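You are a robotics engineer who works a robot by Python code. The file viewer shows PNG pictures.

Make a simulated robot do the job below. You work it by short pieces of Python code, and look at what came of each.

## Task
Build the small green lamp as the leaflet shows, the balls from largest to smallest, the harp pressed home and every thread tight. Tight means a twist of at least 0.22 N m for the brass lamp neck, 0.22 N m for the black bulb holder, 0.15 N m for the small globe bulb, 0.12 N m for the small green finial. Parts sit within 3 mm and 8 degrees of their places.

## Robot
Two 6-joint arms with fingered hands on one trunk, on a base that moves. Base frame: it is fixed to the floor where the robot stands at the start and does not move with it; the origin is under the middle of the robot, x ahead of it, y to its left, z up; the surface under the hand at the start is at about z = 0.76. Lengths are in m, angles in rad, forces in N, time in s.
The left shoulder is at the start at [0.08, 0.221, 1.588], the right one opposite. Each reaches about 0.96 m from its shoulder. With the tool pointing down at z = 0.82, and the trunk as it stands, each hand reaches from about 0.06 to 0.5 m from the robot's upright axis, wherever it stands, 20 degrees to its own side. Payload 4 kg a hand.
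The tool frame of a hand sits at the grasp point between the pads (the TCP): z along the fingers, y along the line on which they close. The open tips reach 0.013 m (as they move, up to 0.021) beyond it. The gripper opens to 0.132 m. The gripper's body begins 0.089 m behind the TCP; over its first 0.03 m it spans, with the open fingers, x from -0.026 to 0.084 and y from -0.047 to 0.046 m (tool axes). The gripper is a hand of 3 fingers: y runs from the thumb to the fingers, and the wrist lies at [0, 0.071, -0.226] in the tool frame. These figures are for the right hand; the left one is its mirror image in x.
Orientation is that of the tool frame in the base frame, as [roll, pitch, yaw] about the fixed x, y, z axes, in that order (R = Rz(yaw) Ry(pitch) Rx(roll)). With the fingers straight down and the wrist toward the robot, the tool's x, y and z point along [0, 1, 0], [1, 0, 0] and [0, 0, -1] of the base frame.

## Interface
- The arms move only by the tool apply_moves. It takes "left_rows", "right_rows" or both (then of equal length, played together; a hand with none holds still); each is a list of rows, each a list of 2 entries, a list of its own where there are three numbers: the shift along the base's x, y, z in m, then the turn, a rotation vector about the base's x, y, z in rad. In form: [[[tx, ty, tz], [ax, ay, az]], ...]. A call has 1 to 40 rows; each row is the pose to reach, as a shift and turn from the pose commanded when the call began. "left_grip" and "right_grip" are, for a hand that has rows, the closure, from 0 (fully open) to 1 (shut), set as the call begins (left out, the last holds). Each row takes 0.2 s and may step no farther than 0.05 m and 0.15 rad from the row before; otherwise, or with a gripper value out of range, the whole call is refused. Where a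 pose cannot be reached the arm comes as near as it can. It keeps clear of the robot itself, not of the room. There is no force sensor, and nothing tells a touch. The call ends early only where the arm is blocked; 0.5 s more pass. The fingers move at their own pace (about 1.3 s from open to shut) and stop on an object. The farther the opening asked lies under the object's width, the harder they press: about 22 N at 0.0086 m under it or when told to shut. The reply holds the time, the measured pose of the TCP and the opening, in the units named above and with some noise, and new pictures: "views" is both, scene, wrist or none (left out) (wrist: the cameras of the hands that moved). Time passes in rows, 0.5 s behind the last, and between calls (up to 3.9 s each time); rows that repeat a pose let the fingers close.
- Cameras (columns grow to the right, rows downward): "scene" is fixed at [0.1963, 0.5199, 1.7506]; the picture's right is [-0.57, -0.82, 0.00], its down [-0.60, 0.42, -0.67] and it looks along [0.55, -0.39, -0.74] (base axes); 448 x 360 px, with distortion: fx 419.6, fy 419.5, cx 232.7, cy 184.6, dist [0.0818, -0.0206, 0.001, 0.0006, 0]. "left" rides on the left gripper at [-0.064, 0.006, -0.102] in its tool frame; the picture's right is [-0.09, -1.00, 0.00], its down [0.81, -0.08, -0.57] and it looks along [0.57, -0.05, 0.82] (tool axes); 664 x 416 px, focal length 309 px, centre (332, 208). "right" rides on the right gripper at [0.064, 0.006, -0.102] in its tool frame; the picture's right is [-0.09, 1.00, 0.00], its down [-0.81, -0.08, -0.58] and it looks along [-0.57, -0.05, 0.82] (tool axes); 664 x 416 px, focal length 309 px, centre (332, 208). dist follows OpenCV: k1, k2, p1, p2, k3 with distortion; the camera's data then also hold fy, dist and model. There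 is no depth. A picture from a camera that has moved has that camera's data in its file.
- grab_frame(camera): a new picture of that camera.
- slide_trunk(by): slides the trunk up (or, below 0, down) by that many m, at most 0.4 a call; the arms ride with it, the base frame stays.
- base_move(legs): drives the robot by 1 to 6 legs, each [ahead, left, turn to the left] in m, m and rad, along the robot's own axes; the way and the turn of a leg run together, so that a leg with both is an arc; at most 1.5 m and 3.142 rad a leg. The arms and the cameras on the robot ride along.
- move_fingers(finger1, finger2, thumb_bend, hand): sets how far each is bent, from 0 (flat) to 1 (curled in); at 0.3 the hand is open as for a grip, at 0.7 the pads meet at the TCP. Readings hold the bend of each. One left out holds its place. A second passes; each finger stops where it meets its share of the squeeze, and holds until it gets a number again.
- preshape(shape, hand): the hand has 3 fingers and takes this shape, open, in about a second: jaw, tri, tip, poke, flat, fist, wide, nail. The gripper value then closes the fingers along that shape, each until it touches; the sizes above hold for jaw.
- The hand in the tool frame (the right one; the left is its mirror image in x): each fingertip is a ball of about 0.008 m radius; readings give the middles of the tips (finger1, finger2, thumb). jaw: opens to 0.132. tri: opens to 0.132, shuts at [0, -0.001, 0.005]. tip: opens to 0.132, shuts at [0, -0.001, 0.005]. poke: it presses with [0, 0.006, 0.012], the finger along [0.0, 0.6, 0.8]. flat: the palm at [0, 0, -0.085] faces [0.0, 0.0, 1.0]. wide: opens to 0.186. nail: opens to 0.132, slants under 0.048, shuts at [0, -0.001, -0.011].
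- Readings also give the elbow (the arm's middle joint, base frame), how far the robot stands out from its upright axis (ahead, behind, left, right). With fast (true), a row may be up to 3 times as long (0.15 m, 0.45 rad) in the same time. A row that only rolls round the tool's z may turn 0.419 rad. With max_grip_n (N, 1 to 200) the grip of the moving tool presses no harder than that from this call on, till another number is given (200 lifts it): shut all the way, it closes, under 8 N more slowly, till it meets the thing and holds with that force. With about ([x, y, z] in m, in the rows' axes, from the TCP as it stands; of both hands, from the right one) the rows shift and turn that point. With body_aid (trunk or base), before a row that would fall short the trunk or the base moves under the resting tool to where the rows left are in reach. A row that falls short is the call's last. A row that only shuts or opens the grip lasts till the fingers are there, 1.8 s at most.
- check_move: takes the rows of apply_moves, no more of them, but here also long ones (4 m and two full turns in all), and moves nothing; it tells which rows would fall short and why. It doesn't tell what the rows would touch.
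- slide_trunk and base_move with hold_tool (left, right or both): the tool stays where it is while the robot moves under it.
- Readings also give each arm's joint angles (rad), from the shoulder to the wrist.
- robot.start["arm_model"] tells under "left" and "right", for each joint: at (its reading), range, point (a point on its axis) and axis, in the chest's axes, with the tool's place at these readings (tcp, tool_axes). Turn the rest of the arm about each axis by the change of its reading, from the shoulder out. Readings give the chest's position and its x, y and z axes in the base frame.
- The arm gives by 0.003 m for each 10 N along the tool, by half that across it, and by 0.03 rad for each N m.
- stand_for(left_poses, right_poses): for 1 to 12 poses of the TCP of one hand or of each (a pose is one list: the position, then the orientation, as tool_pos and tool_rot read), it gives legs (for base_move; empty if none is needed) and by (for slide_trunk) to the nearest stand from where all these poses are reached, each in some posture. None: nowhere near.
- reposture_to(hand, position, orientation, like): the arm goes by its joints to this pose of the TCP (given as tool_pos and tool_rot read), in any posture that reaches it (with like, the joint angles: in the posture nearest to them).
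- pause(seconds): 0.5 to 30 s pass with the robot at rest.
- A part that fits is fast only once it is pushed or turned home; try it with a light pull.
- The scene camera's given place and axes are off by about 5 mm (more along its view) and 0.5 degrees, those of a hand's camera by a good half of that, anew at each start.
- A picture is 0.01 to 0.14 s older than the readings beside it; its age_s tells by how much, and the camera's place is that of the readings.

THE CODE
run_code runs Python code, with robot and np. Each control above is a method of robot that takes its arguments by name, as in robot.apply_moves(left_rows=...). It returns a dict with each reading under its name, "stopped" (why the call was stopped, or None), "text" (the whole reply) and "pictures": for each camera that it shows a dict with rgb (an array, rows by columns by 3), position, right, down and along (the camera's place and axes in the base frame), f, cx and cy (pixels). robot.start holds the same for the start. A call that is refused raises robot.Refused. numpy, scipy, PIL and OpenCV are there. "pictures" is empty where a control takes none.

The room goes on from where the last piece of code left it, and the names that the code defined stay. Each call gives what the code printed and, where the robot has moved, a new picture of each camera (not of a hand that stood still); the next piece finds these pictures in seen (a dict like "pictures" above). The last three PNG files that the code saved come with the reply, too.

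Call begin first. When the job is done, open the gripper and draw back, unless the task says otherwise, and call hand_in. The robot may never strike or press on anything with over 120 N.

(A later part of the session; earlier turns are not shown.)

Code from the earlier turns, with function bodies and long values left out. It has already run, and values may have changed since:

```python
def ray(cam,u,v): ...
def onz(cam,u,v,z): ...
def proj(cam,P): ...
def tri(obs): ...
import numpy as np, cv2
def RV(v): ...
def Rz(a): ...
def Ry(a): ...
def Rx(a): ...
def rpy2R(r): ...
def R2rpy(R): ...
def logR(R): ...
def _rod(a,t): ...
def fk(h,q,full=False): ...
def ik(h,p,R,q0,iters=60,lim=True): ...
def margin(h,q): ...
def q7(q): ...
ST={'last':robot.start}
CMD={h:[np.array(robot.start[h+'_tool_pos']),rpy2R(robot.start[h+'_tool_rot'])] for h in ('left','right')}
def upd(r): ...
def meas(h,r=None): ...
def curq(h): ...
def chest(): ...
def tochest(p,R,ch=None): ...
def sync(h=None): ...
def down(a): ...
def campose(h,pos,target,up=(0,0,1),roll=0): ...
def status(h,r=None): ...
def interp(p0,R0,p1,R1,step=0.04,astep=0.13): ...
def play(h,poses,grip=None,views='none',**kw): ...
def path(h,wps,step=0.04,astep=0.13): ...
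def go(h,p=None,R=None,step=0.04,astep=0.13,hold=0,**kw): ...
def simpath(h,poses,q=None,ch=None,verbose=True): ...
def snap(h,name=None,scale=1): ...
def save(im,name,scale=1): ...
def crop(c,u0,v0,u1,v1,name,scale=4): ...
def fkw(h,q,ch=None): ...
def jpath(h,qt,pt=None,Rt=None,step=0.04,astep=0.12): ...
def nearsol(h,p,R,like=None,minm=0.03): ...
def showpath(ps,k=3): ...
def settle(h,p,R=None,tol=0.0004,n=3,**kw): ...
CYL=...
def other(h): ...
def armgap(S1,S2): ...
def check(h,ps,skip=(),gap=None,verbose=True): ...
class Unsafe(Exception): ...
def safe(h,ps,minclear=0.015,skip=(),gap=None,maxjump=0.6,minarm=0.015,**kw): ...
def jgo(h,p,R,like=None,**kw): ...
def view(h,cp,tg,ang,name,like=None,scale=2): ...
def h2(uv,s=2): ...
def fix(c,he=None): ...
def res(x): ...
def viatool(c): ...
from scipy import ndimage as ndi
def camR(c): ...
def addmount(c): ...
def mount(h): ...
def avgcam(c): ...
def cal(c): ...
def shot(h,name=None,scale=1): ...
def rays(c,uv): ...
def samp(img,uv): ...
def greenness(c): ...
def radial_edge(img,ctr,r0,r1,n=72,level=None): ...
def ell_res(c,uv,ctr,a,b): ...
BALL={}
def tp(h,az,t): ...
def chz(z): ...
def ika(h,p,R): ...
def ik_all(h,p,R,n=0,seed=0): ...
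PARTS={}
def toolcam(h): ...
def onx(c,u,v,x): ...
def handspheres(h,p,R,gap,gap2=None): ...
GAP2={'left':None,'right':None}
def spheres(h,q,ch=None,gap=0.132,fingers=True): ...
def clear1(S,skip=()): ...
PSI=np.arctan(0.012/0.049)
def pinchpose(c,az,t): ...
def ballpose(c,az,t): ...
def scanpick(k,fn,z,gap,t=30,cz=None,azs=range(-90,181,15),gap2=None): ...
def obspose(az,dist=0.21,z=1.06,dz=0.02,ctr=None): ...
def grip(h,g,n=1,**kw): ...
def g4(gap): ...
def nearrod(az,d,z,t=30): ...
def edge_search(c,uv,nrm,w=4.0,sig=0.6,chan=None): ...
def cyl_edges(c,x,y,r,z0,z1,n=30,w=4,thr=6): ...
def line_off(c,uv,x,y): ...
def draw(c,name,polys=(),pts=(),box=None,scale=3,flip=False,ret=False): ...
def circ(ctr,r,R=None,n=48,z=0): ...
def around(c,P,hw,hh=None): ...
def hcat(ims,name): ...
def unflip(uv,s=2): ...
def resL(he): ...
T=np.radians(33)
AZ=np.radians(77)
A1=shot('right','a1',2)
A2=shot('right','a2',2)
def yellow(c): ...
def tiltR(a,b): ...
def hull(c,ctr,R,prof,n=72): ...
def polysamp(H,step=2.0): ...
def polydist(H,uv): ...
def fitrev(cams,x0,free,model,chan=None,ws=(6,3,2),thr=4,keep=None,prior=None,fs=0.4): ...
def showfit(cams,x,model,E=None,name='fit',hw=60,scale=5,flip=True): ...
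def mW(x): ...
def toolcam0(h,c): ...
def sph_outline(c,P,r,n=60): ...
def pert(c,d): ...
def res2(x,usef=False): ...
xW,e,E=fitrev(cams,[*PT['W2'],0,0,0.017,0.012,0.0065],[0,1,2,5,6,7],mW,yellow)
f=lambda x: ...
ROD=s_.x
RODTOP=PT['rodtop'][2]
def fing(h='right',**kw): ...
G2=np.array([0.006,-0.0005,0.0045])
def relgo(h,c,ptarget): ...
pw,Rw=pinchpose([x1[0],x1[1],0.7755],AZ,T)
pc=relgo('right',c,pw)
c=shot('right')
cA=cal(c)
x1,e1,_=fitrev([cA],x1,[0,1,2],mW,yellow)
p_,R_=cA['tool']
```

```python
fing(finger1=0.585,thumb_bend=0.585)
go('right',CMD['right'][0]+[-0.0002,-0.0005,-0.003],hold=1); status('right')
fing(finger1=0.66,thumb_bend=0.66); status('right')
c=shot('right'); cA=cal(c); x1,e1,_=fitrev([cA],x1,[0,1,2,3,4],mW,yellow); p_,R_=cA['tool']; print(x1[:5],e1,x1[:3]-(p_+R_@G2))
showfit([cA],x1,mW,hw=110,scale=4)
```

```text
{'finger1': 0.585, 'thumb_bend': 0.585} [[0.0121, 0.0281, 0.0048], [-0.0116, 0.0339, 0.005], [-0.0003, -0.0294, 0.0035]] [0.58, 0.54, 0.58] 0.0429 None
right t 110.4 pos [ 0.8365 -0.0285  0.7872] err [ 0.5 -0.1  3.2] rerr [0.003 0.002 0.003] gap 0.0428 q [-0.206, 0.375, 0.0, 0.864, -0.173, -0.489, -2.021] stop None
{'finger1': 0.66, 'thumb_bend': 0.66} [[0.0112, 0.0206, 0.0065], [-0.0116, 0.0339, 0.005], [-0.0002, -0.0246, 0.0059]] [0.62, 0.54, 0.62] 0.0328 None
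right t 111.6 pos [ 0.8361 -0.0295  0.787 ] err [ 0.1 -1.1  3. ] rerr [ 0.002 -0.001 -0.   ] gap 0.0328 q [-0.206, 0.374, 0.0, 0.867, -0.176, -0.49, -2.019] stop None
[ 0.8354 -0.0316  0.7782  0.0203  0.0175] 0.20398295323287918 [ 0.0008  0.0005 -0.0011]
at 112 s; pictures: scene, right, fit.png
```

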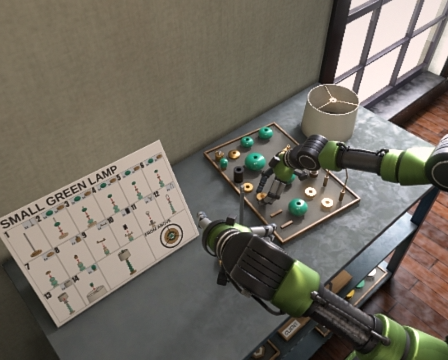

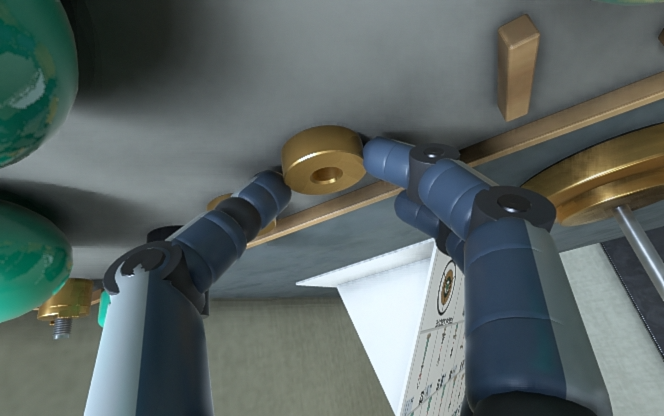

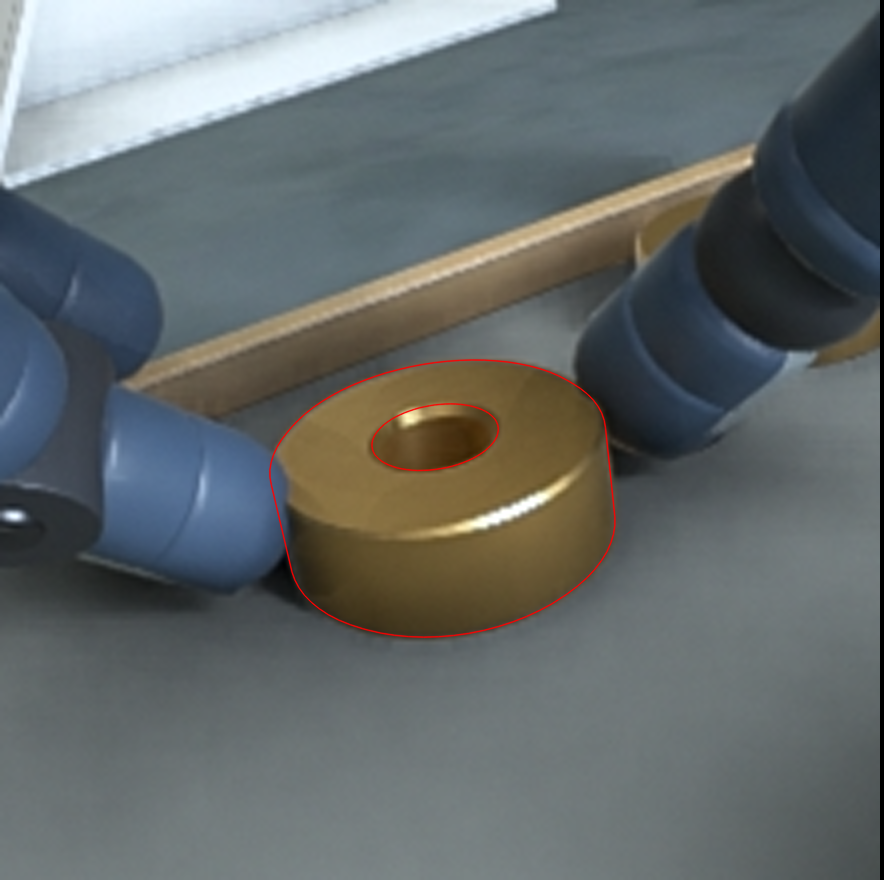

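```python
go('right',CMD['right'][0]+[0,0,0.02],step=0.005); status('right'); print(ST['last']['right_fingertips'])
c=shot('right'); cA=cal(c); p_,R_=cA['tool']; x1[:3]=p_+R_@G2+[0,0,-0.001]
x1,e1,_=fitrev([cA],x1,[0,1,2,3,4],mW,yellow); print(x1[:5],e1,x1[:3]-(p_+R_@G2))
showfit([cA],x1,mW,hw=110,scale=4)
```

```text
right t 112.9 pos [ 0.8355 -0.0298  0.8053] err [-0.5 -1.4  1.3] rerr [0.004 0.001 0.004] gap 0.0332 q [-0.208, 0.34, 0.0, 0.976, -0.154, -0.567, -2.044] stop None
[[0.0112, 0.0206, 0.0065], [-0.0116, 0.0339, 0.005], [0.0003, -0.0263, 0.0065]]
[ 0.8348 -0.0314  0.796   0.0116  0.0012] 0.20549537018655428 [ 0.0011  0.     -0.0016]
at 113 s; pictures: scene, right, fit.png
```

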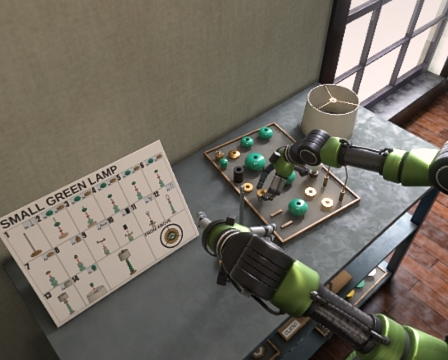

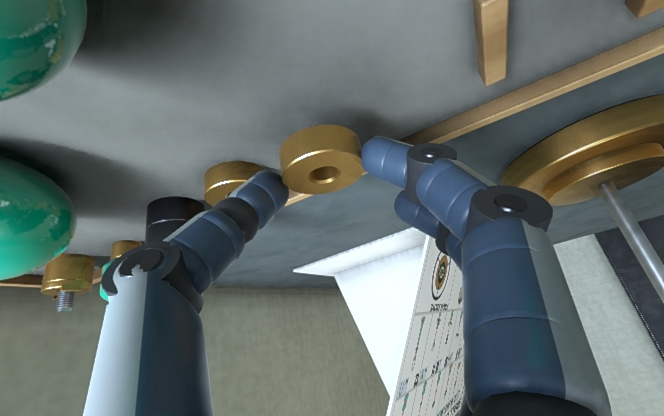

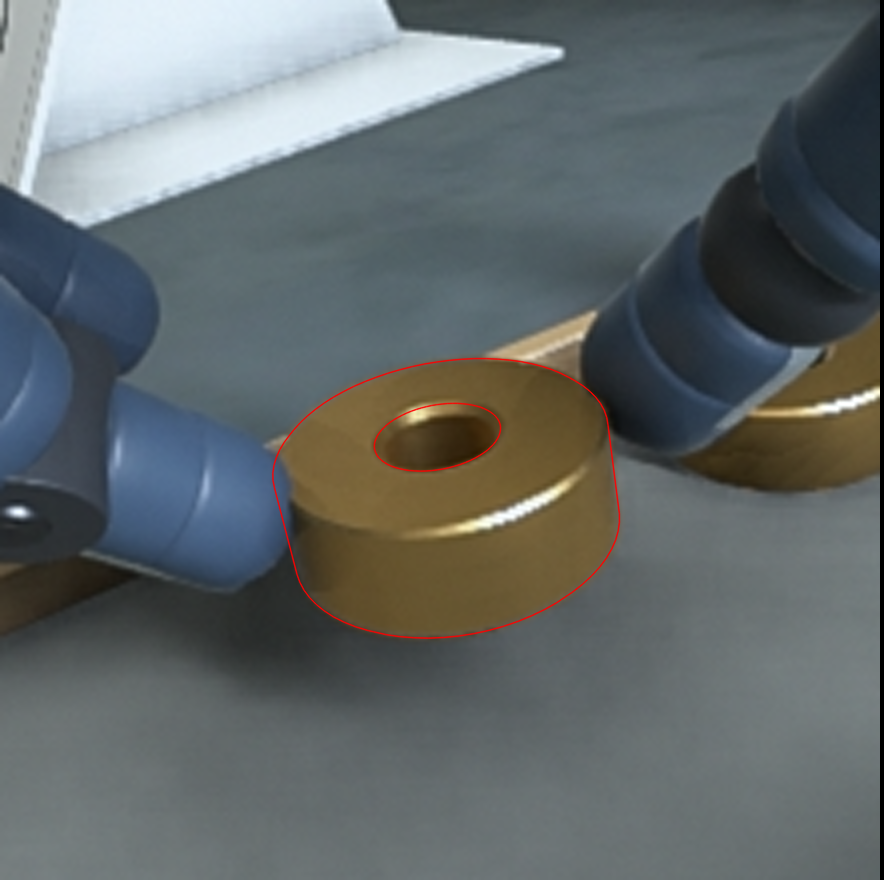

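```python
PARTS.pop('W2',None)
def inhand(cc,x): p_,R_=cc['tool']; return R_.T@(x[:3]-p_), R_.T@tiltR(x[3],x[4])
HOLD=inhand(cA,x1); print(HOLD[0])
AZR=np.radians(68)
Rr=tp('right',AZR,T)@Rz(PSI); top=np.array([ROD[0],ROD[1],RODTOP+0.012+0.012]); pr=top-Rr@HOLD[0]
p0=CMD['right'][0]
ps=path('right',[((p0[0],p0[1],0.90),None,0.025),((0.76,0.04,1.10),Rr,0.03),(pr+[0,0,0.015],Rr,0.025),(pr,Rr,0.01)])
safe('right',ps,gap=0.034,minclear=0.008); status('right')
c=shot('right','a1',2); cl=shot('left'); save(cl['rgb'][::-1,::-1][100:320,200:460],'a2',4)
```

```text
[ 0.0064 -0.0017  0.006 ]
chk right n=19 ikerr 0.0000 margin 0.39 jump 0.10 clear 0.024 ('thtip', 'rod', 18) arms 0.078 ('f2tip', 'other-thtip', 18) qend [-0.72  0.35  1.82 -0.51 -1.58 -1.63]
right t 117.2 pos [0.6999 0.148  1.0919] err [0.7 0.4 1.2] rerr [0.003 0.003 0.005] gap 0.033 q [-0.723, 0.346, 0.0, 1.833, -0.51, -1.588, -1.635] stop None
at 117 s; pictures: scene, right, a1.png, a2.png
```

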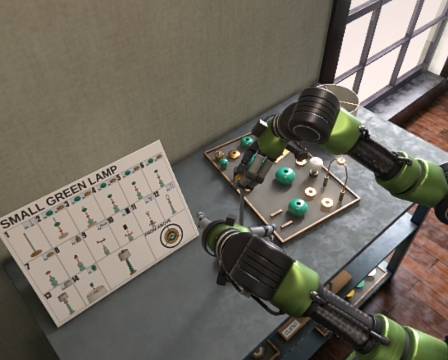

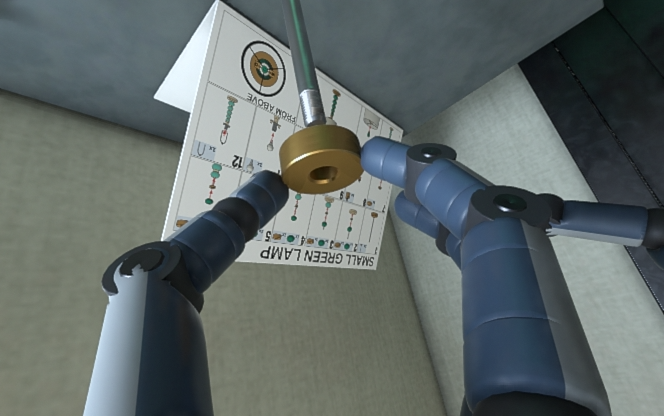

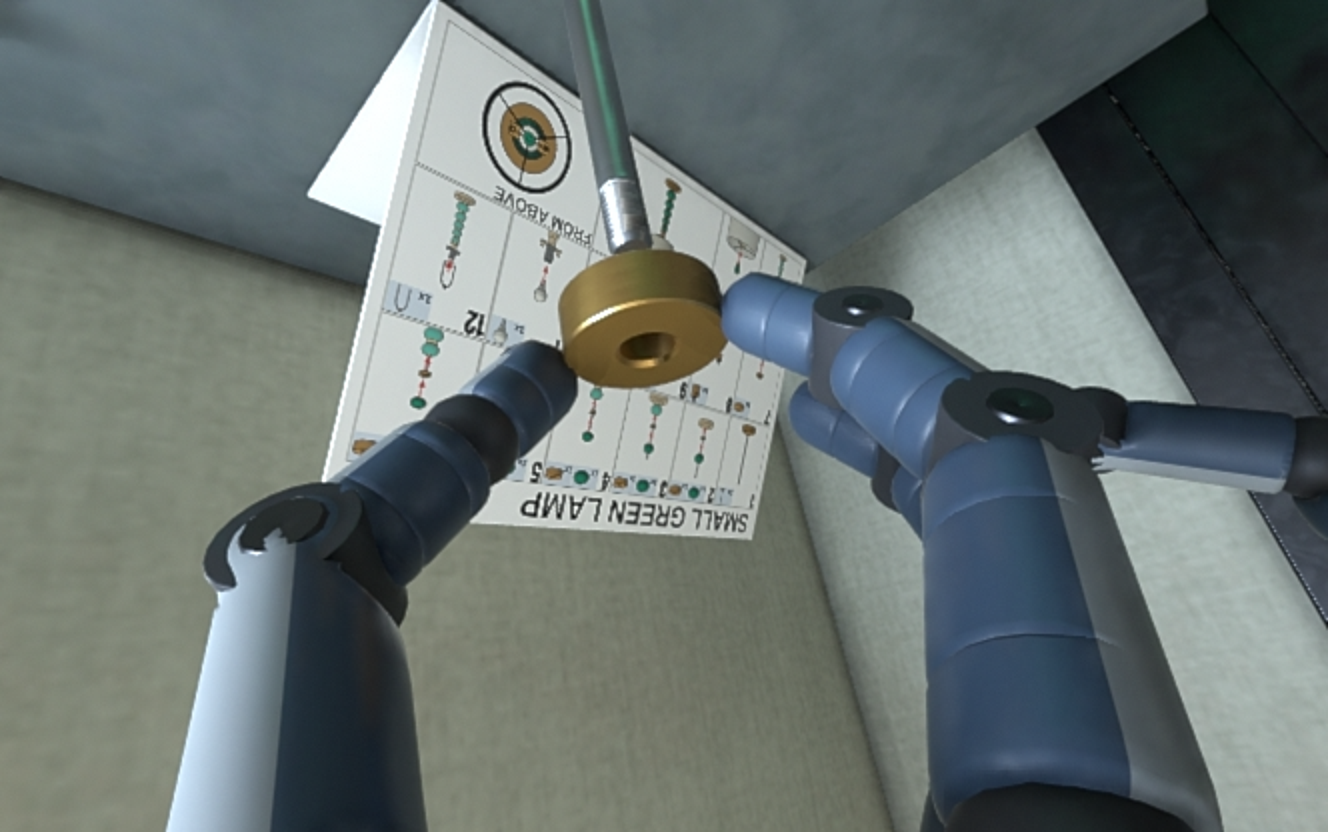

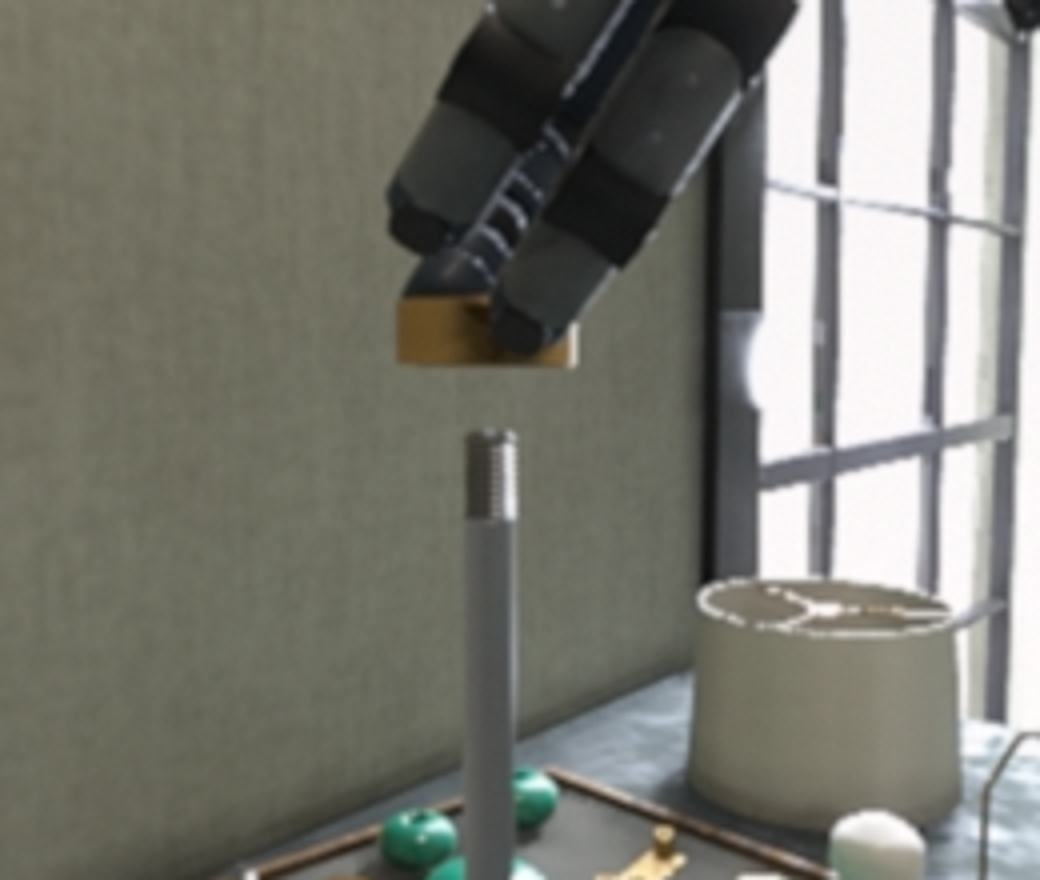

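```python
lib9=r'''
def anchor(cc,z0,z1,r=None,xy=None,w=4,verbose=True):
    "shift the camera sideways so that the rod is seen where it is thought to be"
    xy=ROD[:2] if xy is None else xy; r=ROD[2] if r is None else r; d=dict(cc)
    for ww in (w,2.0):
        ee=cyl_edges(d,xy[0],xy[1],r,z0,z1,w=ww,thr=3)
        o=[np.median(line_off(d,uv,xy[0],xy[1])) for uv in ee]; m=np.mean(o)
        v=np.array(xy)-d['position'][:2]; v/=np.linalg.norm(v); s=np.array([v[1],-v[0],0])
        d['position']=d['position']+s*m
    if verbose: print('  anchor',cc['hand'],'shift %.2f width %.2f'%(np.linalg.norm(d['position']-cc['position'])*1000,abs(o[0]-o[1])*1000))
    return d
'''
exec(lib9)
def yel2(c):
    im=c['rgb'].astype(float); return im[...,0]-im[...,2]*0.5-im[...,1]*0.5
def measW(c,cl,x,model=mW,show=True):
    a=anchor(cal(c),RODTOP-0.05,RODTOP-0.018); b=anchor(cal(cl),RODTOP-0.045,RODTOP-0.018)
    p_,R_=a['tool']; x=x.copy(); x[:3]=p_+R_@HOLD[0]; x[3:5]=logR(R_@HOLD[1]@Rz(-logR(R_@HOLD[1])[2]))[:2]*0
    xr,e,_=fitrev([a],x,[0,1,2,3,4],model,yellow); print('  right only',(xr[:3]-[ROD[0],ROD[1],RODTOP])*1000,xr[3:5],e)
    m2=lambda x:(lambda r:(r[0],r[1],r[2][:1]))(model(x))
    # left: sideways and height only
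    v=np.array(b['right']); v[2]=0; v/=np.linalg.norm(v)
    def ml(y): xx=xr.copy(); xx[:3]=xr[:3]+v*y[0]+[0,0,y[1]]; return m2(xx)
    y,e,E=fitrev([b],[0,0],[0,1],ml,None,ws=(3,2,1.5)); print('  left corr',y*1000,e)
    # move along the right camera's line of sight to satisfy the left
    u=xr[:3]-a['position']; u/=np.linalg.norm(u); xf=xr.copy(); xf[:3]+=u*y[0]/(u@v)
    off=xf[:3]-[ROD[0],ROD[1],RODTOP]; print('  offset mm',off*1000)
    if show: showfit([a,b],xf,m2,hw=60,scale=5)
    return xf,off
xf,off=measW(c,cl,xW)
```

```text
anchor right shift 0.71 width 9.79
  anchor left shift 0.20 width 8.55
  right only [ 2.4466  2.2328 23.105 ] [ 0.0245 -0.0022] 0.24164368949982418
  left corr [-3.3363  1.8485] 0.16186820036681127
  offset mm [ 0.5755 -0.6083 25.0374]
at 117 s; pictures: fit.png
```

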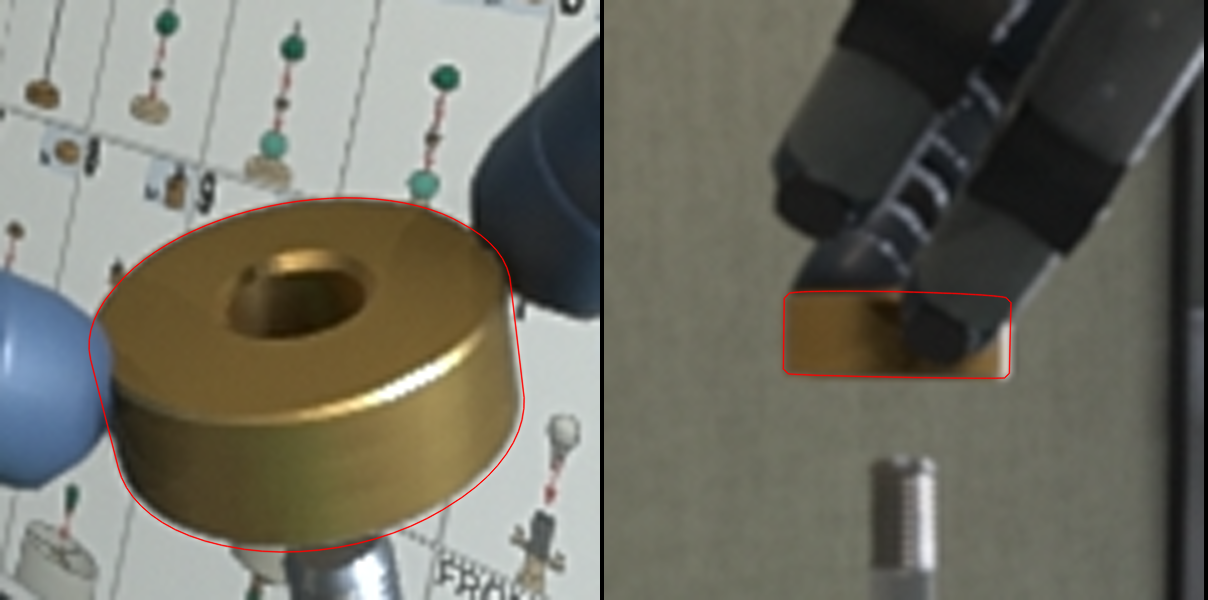

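```python
def cyl_edges(c,x,y,r,z0,z1,n=30,w=4,thr=6,chan=None):
    zz=np.linspace(z0,z1,n); v=np.array([x,y])-c['position'][:2]; v/=np.linalg.norm(v); s=np.array([-v[1],v[0]]); out=[]
    for sg in (-1,1):
        P=np.c_[np.full(n,x+sg*r*s[0]),np.full(n,y+sg*r*s[1]),zz]; uv=proj(c,P); t=uv[-1]-uv[0]; t/=np.linalg.norm(t)
        e,g,_=edge_search(c,uv,np.tile([-t[1],t[0]],(n,1)),w,chan=chan); out.append(e[g>thr])
    return out
def rodprofile(c,z0,z1,xy=None,W=0.012):
    xy=ROD[:2] if xy is None else xy
    v=np.array(xy)-c['position'][:2]; v/=np.linalg.norm(v); s=np.array([v[1],-v[0]]); ts=np.arange(-W,W+1e-9,0.0001); zz=np.linspace(z0,z1,25)
    P=np.array([[xy[0]+s[0]*t,xy[1]+s[1]*t,z] for t in ts for z in zz]); uv=proj(c,P)
    im=c['rgb'].astype(float); return ts,np.stack([np.median(samp(im[...,k],uv).reshape(len(ts),-1),axis=1) for k in range(3)],1)
b=cal(cl); ts,pr_=rodprofile(b,RODTOP-0.045,RODTOP-0.018)
for t,q in list(zip(ts,pr_))[40:-40:5]: print('%.1f'%(t*1000),np.round(q),round(q[0]/2+q[1]/2-q[2],1))
```

```text
-8.0 [109. 110.  97.] 13.1
-7.5 [109. 110.  97.] 12.7
-7.0 [109. 111.  98.] 12.6
-6.5 [110. 112.  98.] 12.8
-6.0 [110. 112.  99.] 12.1
-5.5 [109. 110.  98.] 11.3
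-5.0 [107. 107.  97.] 9.5
-4.5 [102. 101.  93.] 8.3
-4.0 [97. 96. 89.] 6.9
-3.5 [93. 92. 86.] 6.0
-3.0 [90. 90. 85.] 5.2
-2.5 [88. 88. 83.] 4.6
-2.0 [86. 86. 82.] 4.0
-1.5 [83. 84. 80.] 3.6
-1.0 [81. 82. 78.] 3.3
-0.5 [79. 81. 77.] 2.5
-0.0 [79. 81. 77.] 2.5
0.5 [79. 81. 78.] 2.2
1.0 [79. 82. 79.] 1.3
1.5 [80. 82. 80.] 0.9
2.0 [80. 83. 81.] 0.2
2.5 [80. 83. 82.] -0.5
3.0 [82. 86. 85.] -0.7
3.5 [89. 92. 92.] -1.9
4.0 [104. 107. 107.] -2.1
4.5 [120. 123. 122.] -0.8
5.0 [131. 133. 131.] 0.9
5.5 [122. 124. 119.] 4.1
6.0 [115. 117. 108.] 7.1
6.5 [108. 110. 100.] 9.2
7.0 [109. 111.  99.] 10.5
7.5 [109. 111.  99.] 11.3
8.0 [109. 111.  99.] 11.1
at 117 s; pictures: none, as the robot has not moved
```

```python
def anchor(cc,z0,z1,r=None,xy=None,verbose=True):
    xy=ROD[:2] if xy is None else xy; r=ROD[2] if r is None else r; d=dict(cc)
    ts,pf=rodprofile(d,z0,z1,xy,W=r+0.006)
    if cc['hand']=='left': g=np.abs(ndi.gaussian_filter1d(pf[:,0]/2+pf[:,1]/2-pf[:,2],5,order=1))
    else: g=np.linalg.norm(ndi.gaussian_filter1d(pf,2.5,axis=0,order=1),axis=1)
    k=int(round(2*r/0.0001)); best=None
    sc=np.sqrt(g[:-k]*g[k:]); i=sc.argmax()
    i0=i-6+g[max(i-6,0):i+7].argmax(); i1=i+k-6+g[i+k-6:i+k+7].argmax(); m=(ts[i0]+ts[i1])/2
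    v=np.array(xy)-d['position'][:2]; v/=np.linalg.norm(v); s=np.array([v[1],-v[0],0])
    d['position']=d['position']-s*m
    if verbose: print('  anchor',cc['hand'],'shift %.2f width %.2f'%(m*1000,(ts[i1]-ts[i0])*1000))
    return d
xf,off=measW(c,cl,xW,show=False)
go('right',CMD['right'][0]+[-off[0],-off[1],0.016-off[2]],step=0.005,hold=1); status('right')
c=shot('right'); cl=shot('left'); xf,off=measW(c,cl,xW)
```

```text
anchor right shift -0.68 width 9.70
  anchor left shift 0.32 width 10.30
  right only [ 2.423   2.2483 23.1051] [ 0.0245 -0.0022] 0.24168537625956787
  left corr [-3.0187  1.873 ] 0.11487624895970328
  offset mm [ 0.73   -0.3224 24.8535]
right t 118.2 pos [0.6994 0.148  1.0817] err [ 0.9  0.1 -0.2] rerr [0.003 0.003 0.005] gap 0.033 q [-0.724, 0.332, 0.0, 1.822, -0.51, -1.569, -1.623] stop None
  anchor right shift -0.18 width 9.70
  anchor left shift 0.47 width 10.40
  right only [ 1.6252  2.2988 13.0143] [ 0.0239 -0.0029] 0.2631830770606598
  left corr [0.2197 2.6889] 0.2949746315292714
  offset mm [ 1.7485  2.4856 12.8872]
at 118 s; pictures: scene, right, fit.png
```

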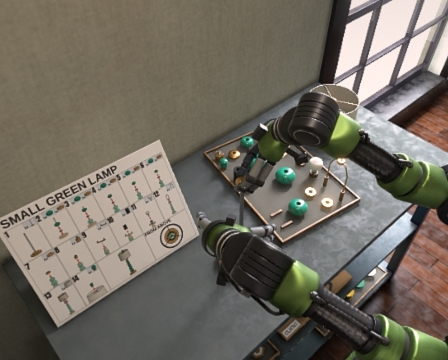

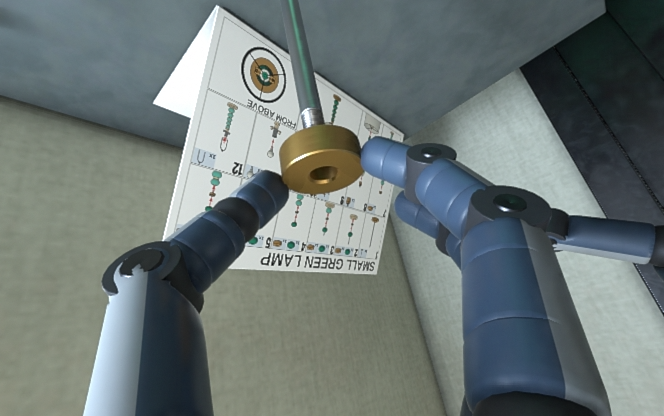

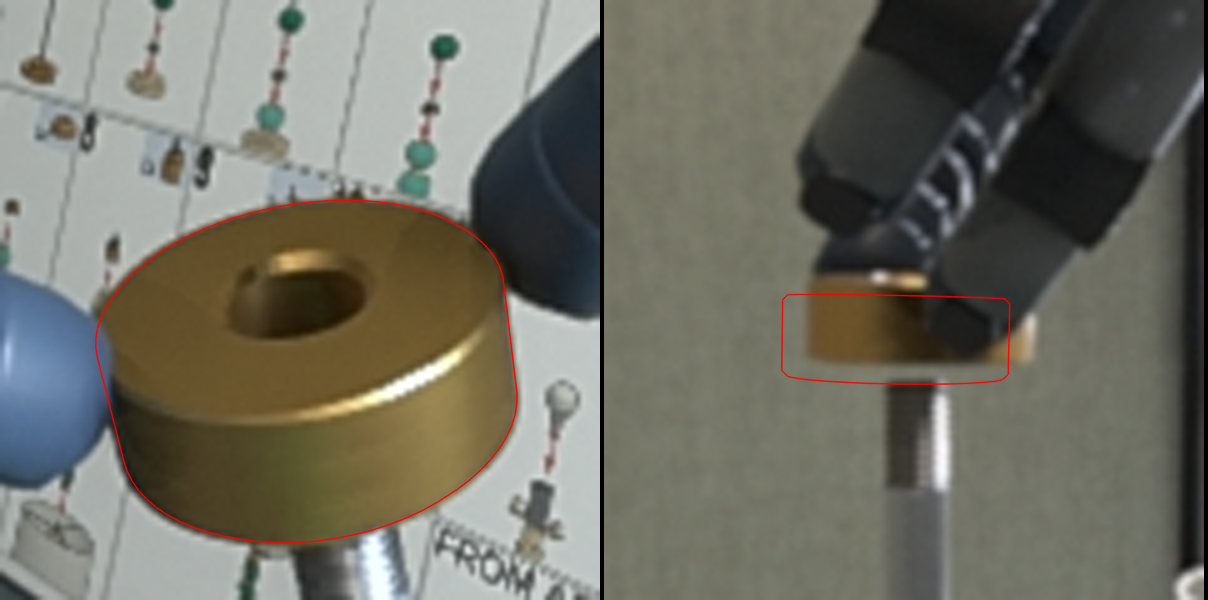

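```python
go('right',CMD['right'][0]+[0,0,-0.010],step=0.002,hold=1); status('right')
def look2(P=None,hw=70,scale=4,name='look'):
    c=shot('right'); cl=shot('left'); a=cal(c); b=cal(cl)
    P=a['tool'][0] if P is None else P
    hcat([draw(a,None,box=around(a,P,hw*1.5),scale=scale/1.5,flip=True,ret=True),draw(b,None,box=around(b,P,hw),scale=scale,flip=True,ret=True)],name)
    return c,cl
c,cl=look2()
```

```text
right t 119.6 pos [0.6989 0.1476 1.074 ] err [ 0.4 -0.3  2.1] rerr [0.003 0.003 0.005] gap 0.033 q [-0.724, 0.321, 0.0, 1.808, -0.51, -1.548, -1.613] stop None
at 120 s; pictures: scene, right, look.png
```

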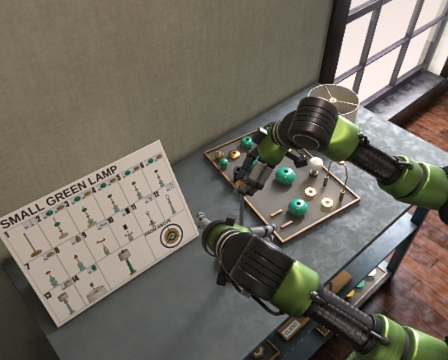

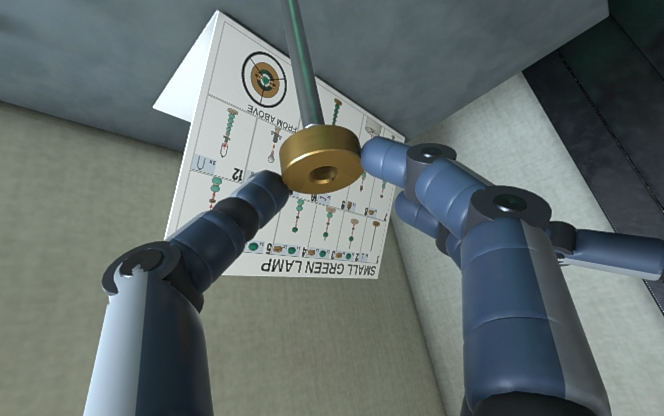

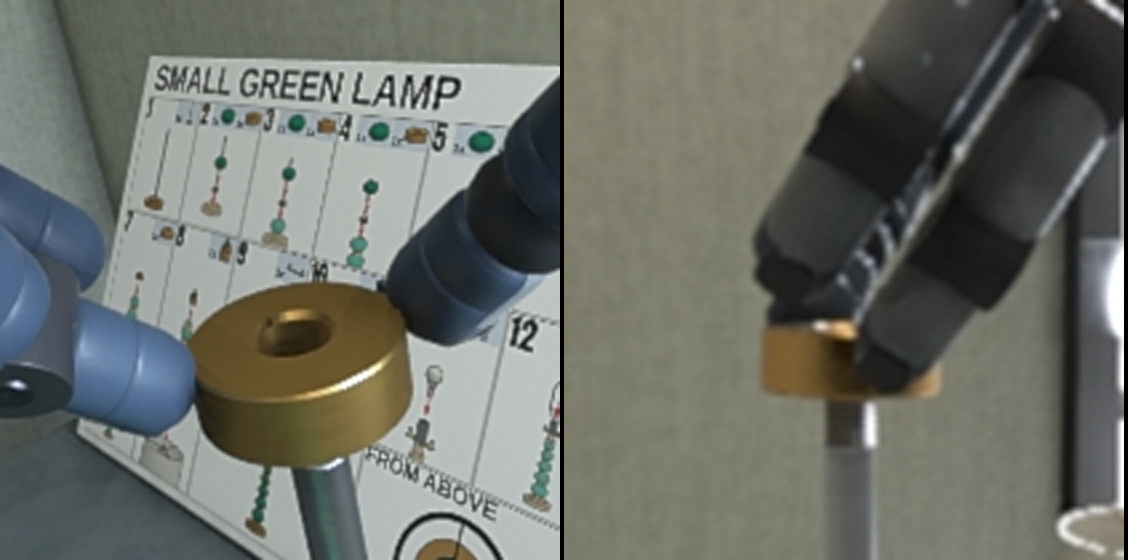

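```python
def zonrod(cc,u,v):
    o,d=ray(cc,u,v); t=((ROD[:2]-o[:2])@d[:2])/(d[:2]@d[:2]); return o+d*t
print(zonrod(cal(A1),*h2((1166,288))),zonrod(cal(A2),*h2((1213,366))))
XY=np.array([0.6991,0.1478])
def slide(z,step=0.012,skip=('rod',),minclear=0.005,gap=None,corr=True):
    pm=meas('right')[0]; p=CMD['right'][0].copy(); p[2]+=z-pm[2]
    if corr: p[:2]+=0.6*(XY-pm[:2])
    safe('right',path('right',[(p,None)],step=step),skip=skip,minclear=minclear,gap=gap); status('right')
slide(1.05,0.006,gap=0.034); slide(1.0,gap=0.034)
print(clear1([s_ for s_ in spheres('right',curq('right'),gap=0.034) if s_[2] in('palm','hand','fore')]))
c=shot('right'); cl=shot('left'); save(cl['rgb'][::-1,::-1],'a2',2)
```

```text
[0.697  0.145  0.7906] [0.6976 0.1452 0.7908]
chk right n=5 ikerr 0.0000 margin 0.48 jump 0.03 clear 0.241 ('thtip', 'leaf', 4) arms 0.064 ('f1j1', 'other-f2tip', 4) qend [-0.72  0.3   1.75 -0.52 -1.48 -1.57]
right t 121.2 pos [0.6985 0.1474 1.0487] err [-0.1 -0.7  0.8] rerr [0.003 0.003 0.005] gap 0.033 q [-0.726, 0.295, 0.0, 1.77, -0.511, -1.491, -1.58] stop None
chk right n=5 ikerr 0.0000 margin 0.55 jump 0.04 clear 0.194 ('thtip', 'lbase', 4) arms 0.061 ('f1j1', 'other-f2tip', 1) qend [-0.72  0.26  1.65 -0.53 -1.37 -1.5 ]
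right t 123.0 pos [0.699  0.1476 1.0014] err [ 0.  -0.7  2.2] rerr [0.003 0.003 0.007] gap 0.033 q [-0.723, 0.257, 0.0, 1.676, -0.52, -1.374, -1.515] stop None
(0.03506335726633362, 'palm', 'rod')
at 123 s; pictures: scene, right, a2.png
```

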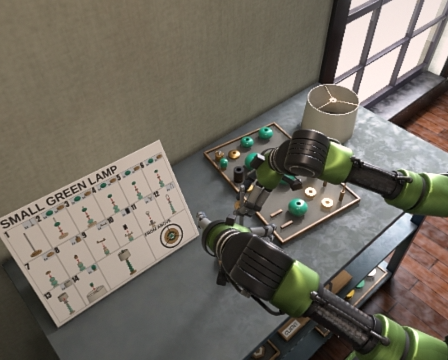

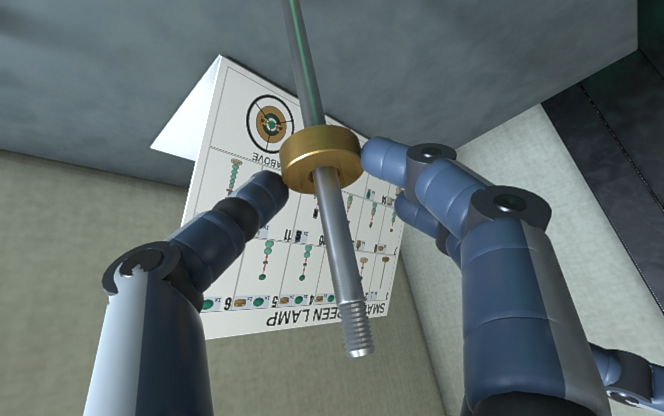

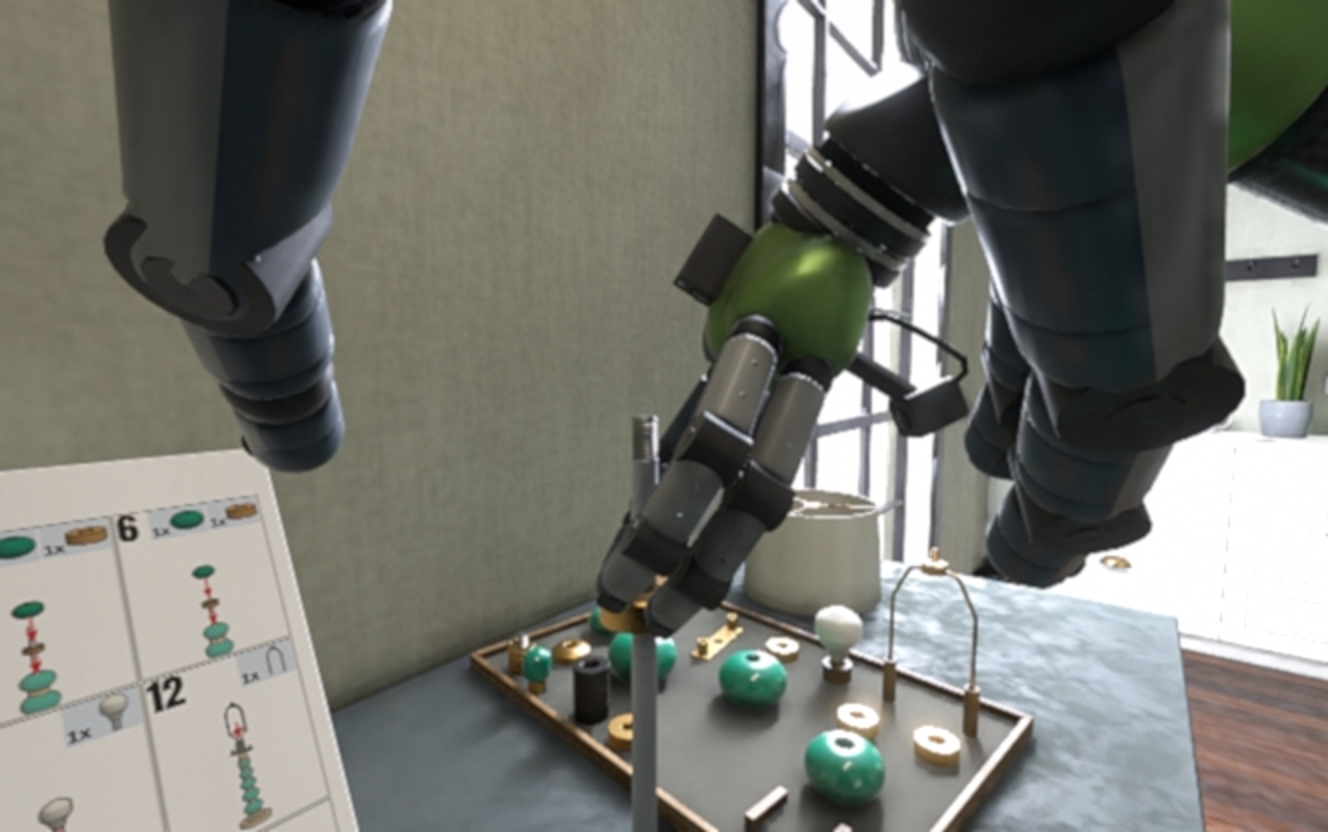

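```python
dzh=(CMD['right'][1]@HOLD[0])[2]; print(dzh)
for z in [0.95,0.90,0.85,0.7907+0.012-dzh+0.004]:
    slide(z,gap=0.034,skip=('rod','lbase'))
print(clear1([s_ for s_ in spheres('right',curq('right'),gap=0.034) if s_[2] in('palm','hand','fore')]))
c=shot('right','a1',2)
```

```text
-0.008633786446373224
chk right n=5 ikerr 0.0000 margin 0.67 jump 0.04 clear 0.165 ('thtip', 'table', 4) arms 0.060 ('fore', 'other-f2tip', 4) qend [-0.73  0.24  1.53 -0.55 -1.24 -1.43]
right t 124.6 pos [0.6988 0.1485 0.9495] err [-0.2  0.1  1.7] rerr [0.003 0.003 0.005] gap 0.033 q [-0.724, 0.234, 0.0, 1.557, -0.539, -1.251, -1.438] stop None
chk right n=5 ikerr 0.0000 margin 0.79 jump 0.05 clear 0.116 ('thtip', 'table', 4) arms 0.035 ('fore', 'other-f2tip', 4) qend [-0.72  0.24  1.39 -0.58 -1.12 -1.35]
right t 126.0 pos [0.7007 0.1488 0.9003] err [1.5 0.8 2. ] rerr [0.003 0.003 0.007] gap 0.033 q [-0.724, 0.229, 0.0, 1.417, -0.569, -1.129, -1.36] stop None
chk right n=5 ikerr 0.0000 margin 0.91 jump 0.05 clear 0.066 ('thtip', 'table', 4) arms 0.030 ('fore', 'other-f2tip', 2) qend [-0.73  0.25  1.23 -0.63 -1.   -1.25]
right t 127.5 pos [0.6988 0.147  0.8492] err [ 0.5 -0.4  1.2] rerr [0.003 0.003 0.007] gap 0.033 q [-0.723, 0.241, 0.0, 1.255, -0.614, -1.005, -1.264] stop None
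chk right n=3 ikerr 0.0000 margin 1.04 jump 0.07 clear 0.032 ('thtip', 'table', 2) arms 0.035 ('fore', 'other-f2tip', 0) qend [-0.73  0.28  1.08 -0.68 -0.91 -1.16]
right t 128.6 pos [0.6986 0.1475 0.8155] err [ 0.2 -0.4  1.4] rerr [0.003 0.003 0.005] gap 0.033 q [-0.724, 0.265, 0.0, 1.121, -0.661, -0.916, -1.182] stop None
(0.020841564387201264, 'palm', 'rod')
at 129 s; pictures: scene, right, a1.png
```

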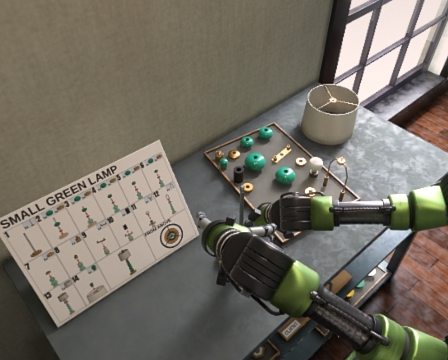

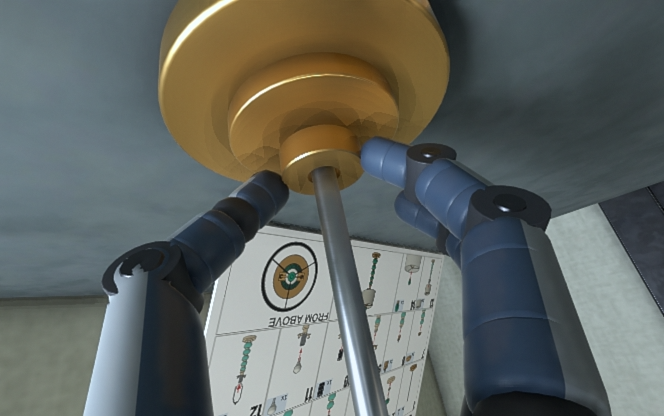

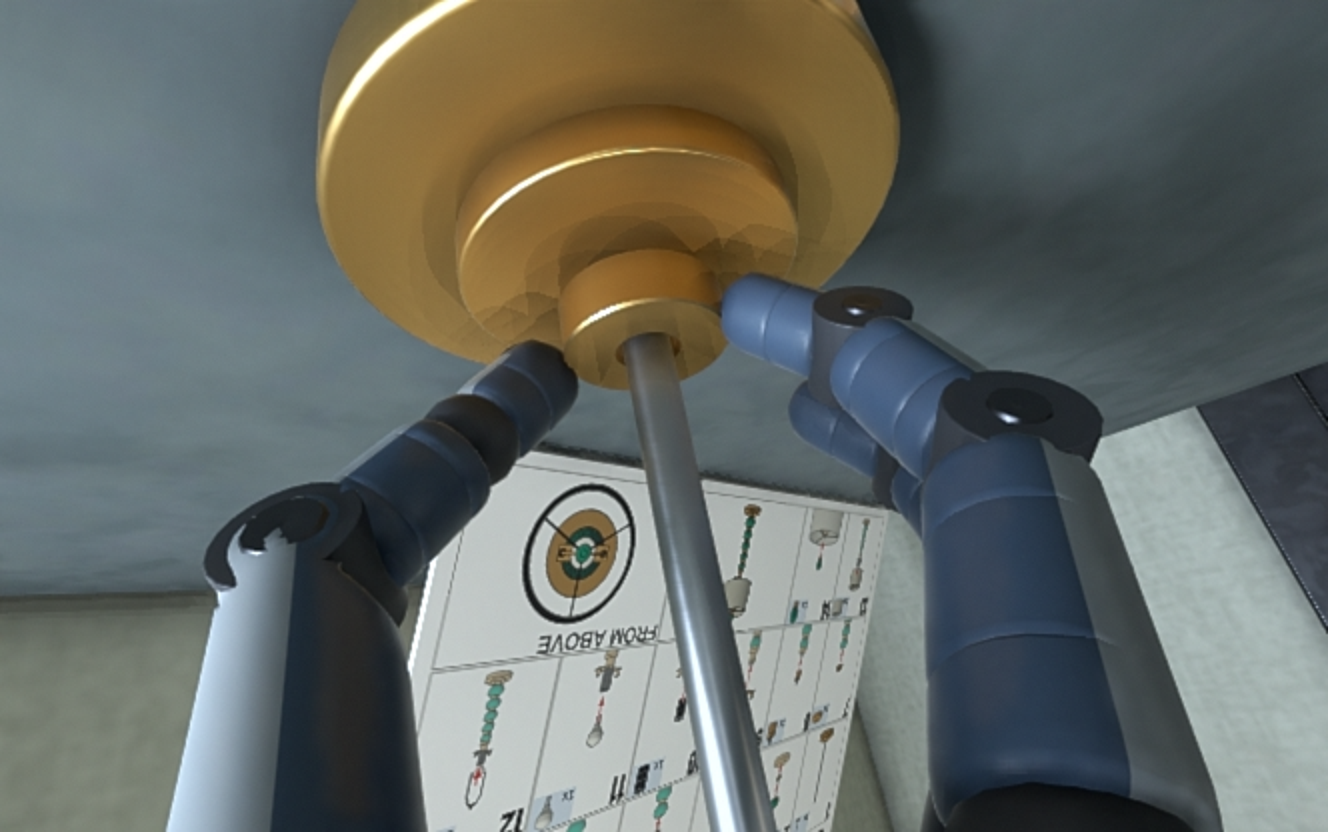

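```python
go('right',CMD['right'][0]+[0,0,-0.0042],step=0.002,hold=1); status('right')
fing(finger1=0.55,thumb_bend=0.55)
back=-np.array([np.cos(AZR),np.sin(AZR),0])
p0=CMD['right'][0]
safe('right',path('right',[(p0+[0,0,0.008],None,0.004),(p0+back*0.06+[0,0,0.05],None,0.02)]),skip=('rod','lbase'),minclear=0.005)
c=shot('right','a1',2); GAP2['right']=None
CYL['stack']=[ROD[0],ROD[1],0.017,0.803]
for cz in (1.36,1.30,1.24):
    print(cz)
    for k in ['B1','B4','B5']: scanpick(k,ballpose,BALL[k][2],BALL[k][3]*2+0.015,t=33,cz=cz,azs=range(-30,121,15))
    scanpick('W1',pinchpose,0.778,0.044,t=33,cz=cz,azs=range(-30,121,15),gap2=0.055)
```

```text
right t 129.6 pos [0.698  0.1478 0.8126] err [-0.4 -0.1  2.7] rerr [0.003 0.003 0.007] gap 0.033 q [-0.724, 0.271, 0.0, 1.1, -0.668, -0.904, -1.171] stop None
{'finger1': 0.55, 'thumb_bend': 0.55} [[0.0116, 0.0318, 0.0056], [-0.0116, 0.0339, 0.005], [0.0004, -0.0344, 0.0039]] [0.56, 0.54, 0.55] 0.0518 None
chk right n=6 ikerr 0.0000 margin 0.97 jump 0.11 clear 0.030 ('thtip', 'table', 0) arms 0.042 ('fore', 'other-f2tip', 1) qend [-0.68  0.09  1.48 -0.58 -1.04 -1.35]
1.36
B1 0:m0.43 c4(f1j2-hol) | 15:m0.74 c7(f2j2-hol) | 30:m0.87 c10(f2tip-hol) | 45:m0.90 c16(cam-B2) | 60:m0.86 c16(f1j1-B2) | 75:m0.30 c13(f1j1-B2) | 90:m0.37 c14(f1mid-B2)
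B4 
B5 
W1 0:m0.53 c-8(f1tip-rim0) | 15:m0.64 c-8(f1tip-rim0) | 30:m0.81 c-8(f1tip-rim0) | 45:m0.98 c-3(f1tip-rim0) | 60:m1.03 c3(f1tip-rim0) | 75:m0.97 c-1(thtip-hol) | 90:m0.50 c-8(thj2-hol) | 105:m0.19 c-18(thj2-hol)
1.3
B1 -15:m0.43 c-0(f1mid-hol) | 0:m0.58 c4(f1j2-hol) | 15:m0.75 c7(f2j2-hol) | 30:m0.94 c10(f2tip-hol) | 45:m1.11 c16(cam-B2) | 60:m0.85 c16(f1j1-B2) | 75:m0.39 c13(f1j1-B2) | 90:m0.25 c14(f1mid-B2) | 105:m0.36 c9(thtip-cap)
B4 30:m0.41 c5(thtip-rim1) | 45:m0.34 c-3(thtip-rim1)
B5 
W1 -15:m0.26 c-8(f1tip-rim0) | 0:m0.35 c-8(f1tip-rim0) | 15:m0.49 c-8(f1tip-rim0) | 30:m0.66 c-8(f1tip-rim0) | 45:m0.83 c-3(f1tip-rim0) | 60:m0.97 c3(f1tip-rim0) | 75:m0.93 c-1(thtip-hol) | 90:m0.54 c-8(thj2-hol) | 105:m0.16 c-18(thj2-hol) | 120:m0.32 c-20(thmid-hol)
1.24
B1 -15:m0.31 c-0(f1mid-hol) | 0:m0.46 c4(f1j2-hol) | 15:m0.63 c7(f2j2-hol) | 30:m0.81 c10(f2tip-hol) | 45:m0.96 c16(cam-B2) | 60:m0.82 c16(f1j1-B2) | 75:m0.43 c13(f1j1-B2) | 90:m0.18 c14(f1mid-B2) | 105:m0.41 c9(thtip-cap)
B4 0:m0.38 c5(f2j2-B5) | 15:m0.67 c8(f2j2-B5) | 30:m0.76 c5(thtip-rim1) | 45:m0.73 c-3(thtip-rim1) | 60:m0.53 c-6(thtip-rim1)
B5 15:m0.48 c1(thj2-B4) | 30:m0.66 c-0(f1j1-B1) | 45:m0.68 c3(thtip-rim1) | 60:m0.56 c-3(thtip-rim1)
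W1 -30:m0.07 c-7(f1tip-rim0) | -15:m0.10 c-8(f1tip-rim0) | 0:m0.22 c-8(f1tip-rim0) | 15:m0.37 c-8(f1tip-rim0) | 30:m0.53 c-8(f1tip-rim0) | 45:m0.69 c-3(f1tip-rim0) | 60:m0.82 c3(f1tip-rim0) | 75:m0.90 c-1(thtip-hol) | 90:m0.57 c-8(thj2-hol) | 105:m0.23 c-18(thj2-hol) | 120:m0.26 c-20(thmid-hol)
at 133 s; pictures: scene, right, a1.png
```

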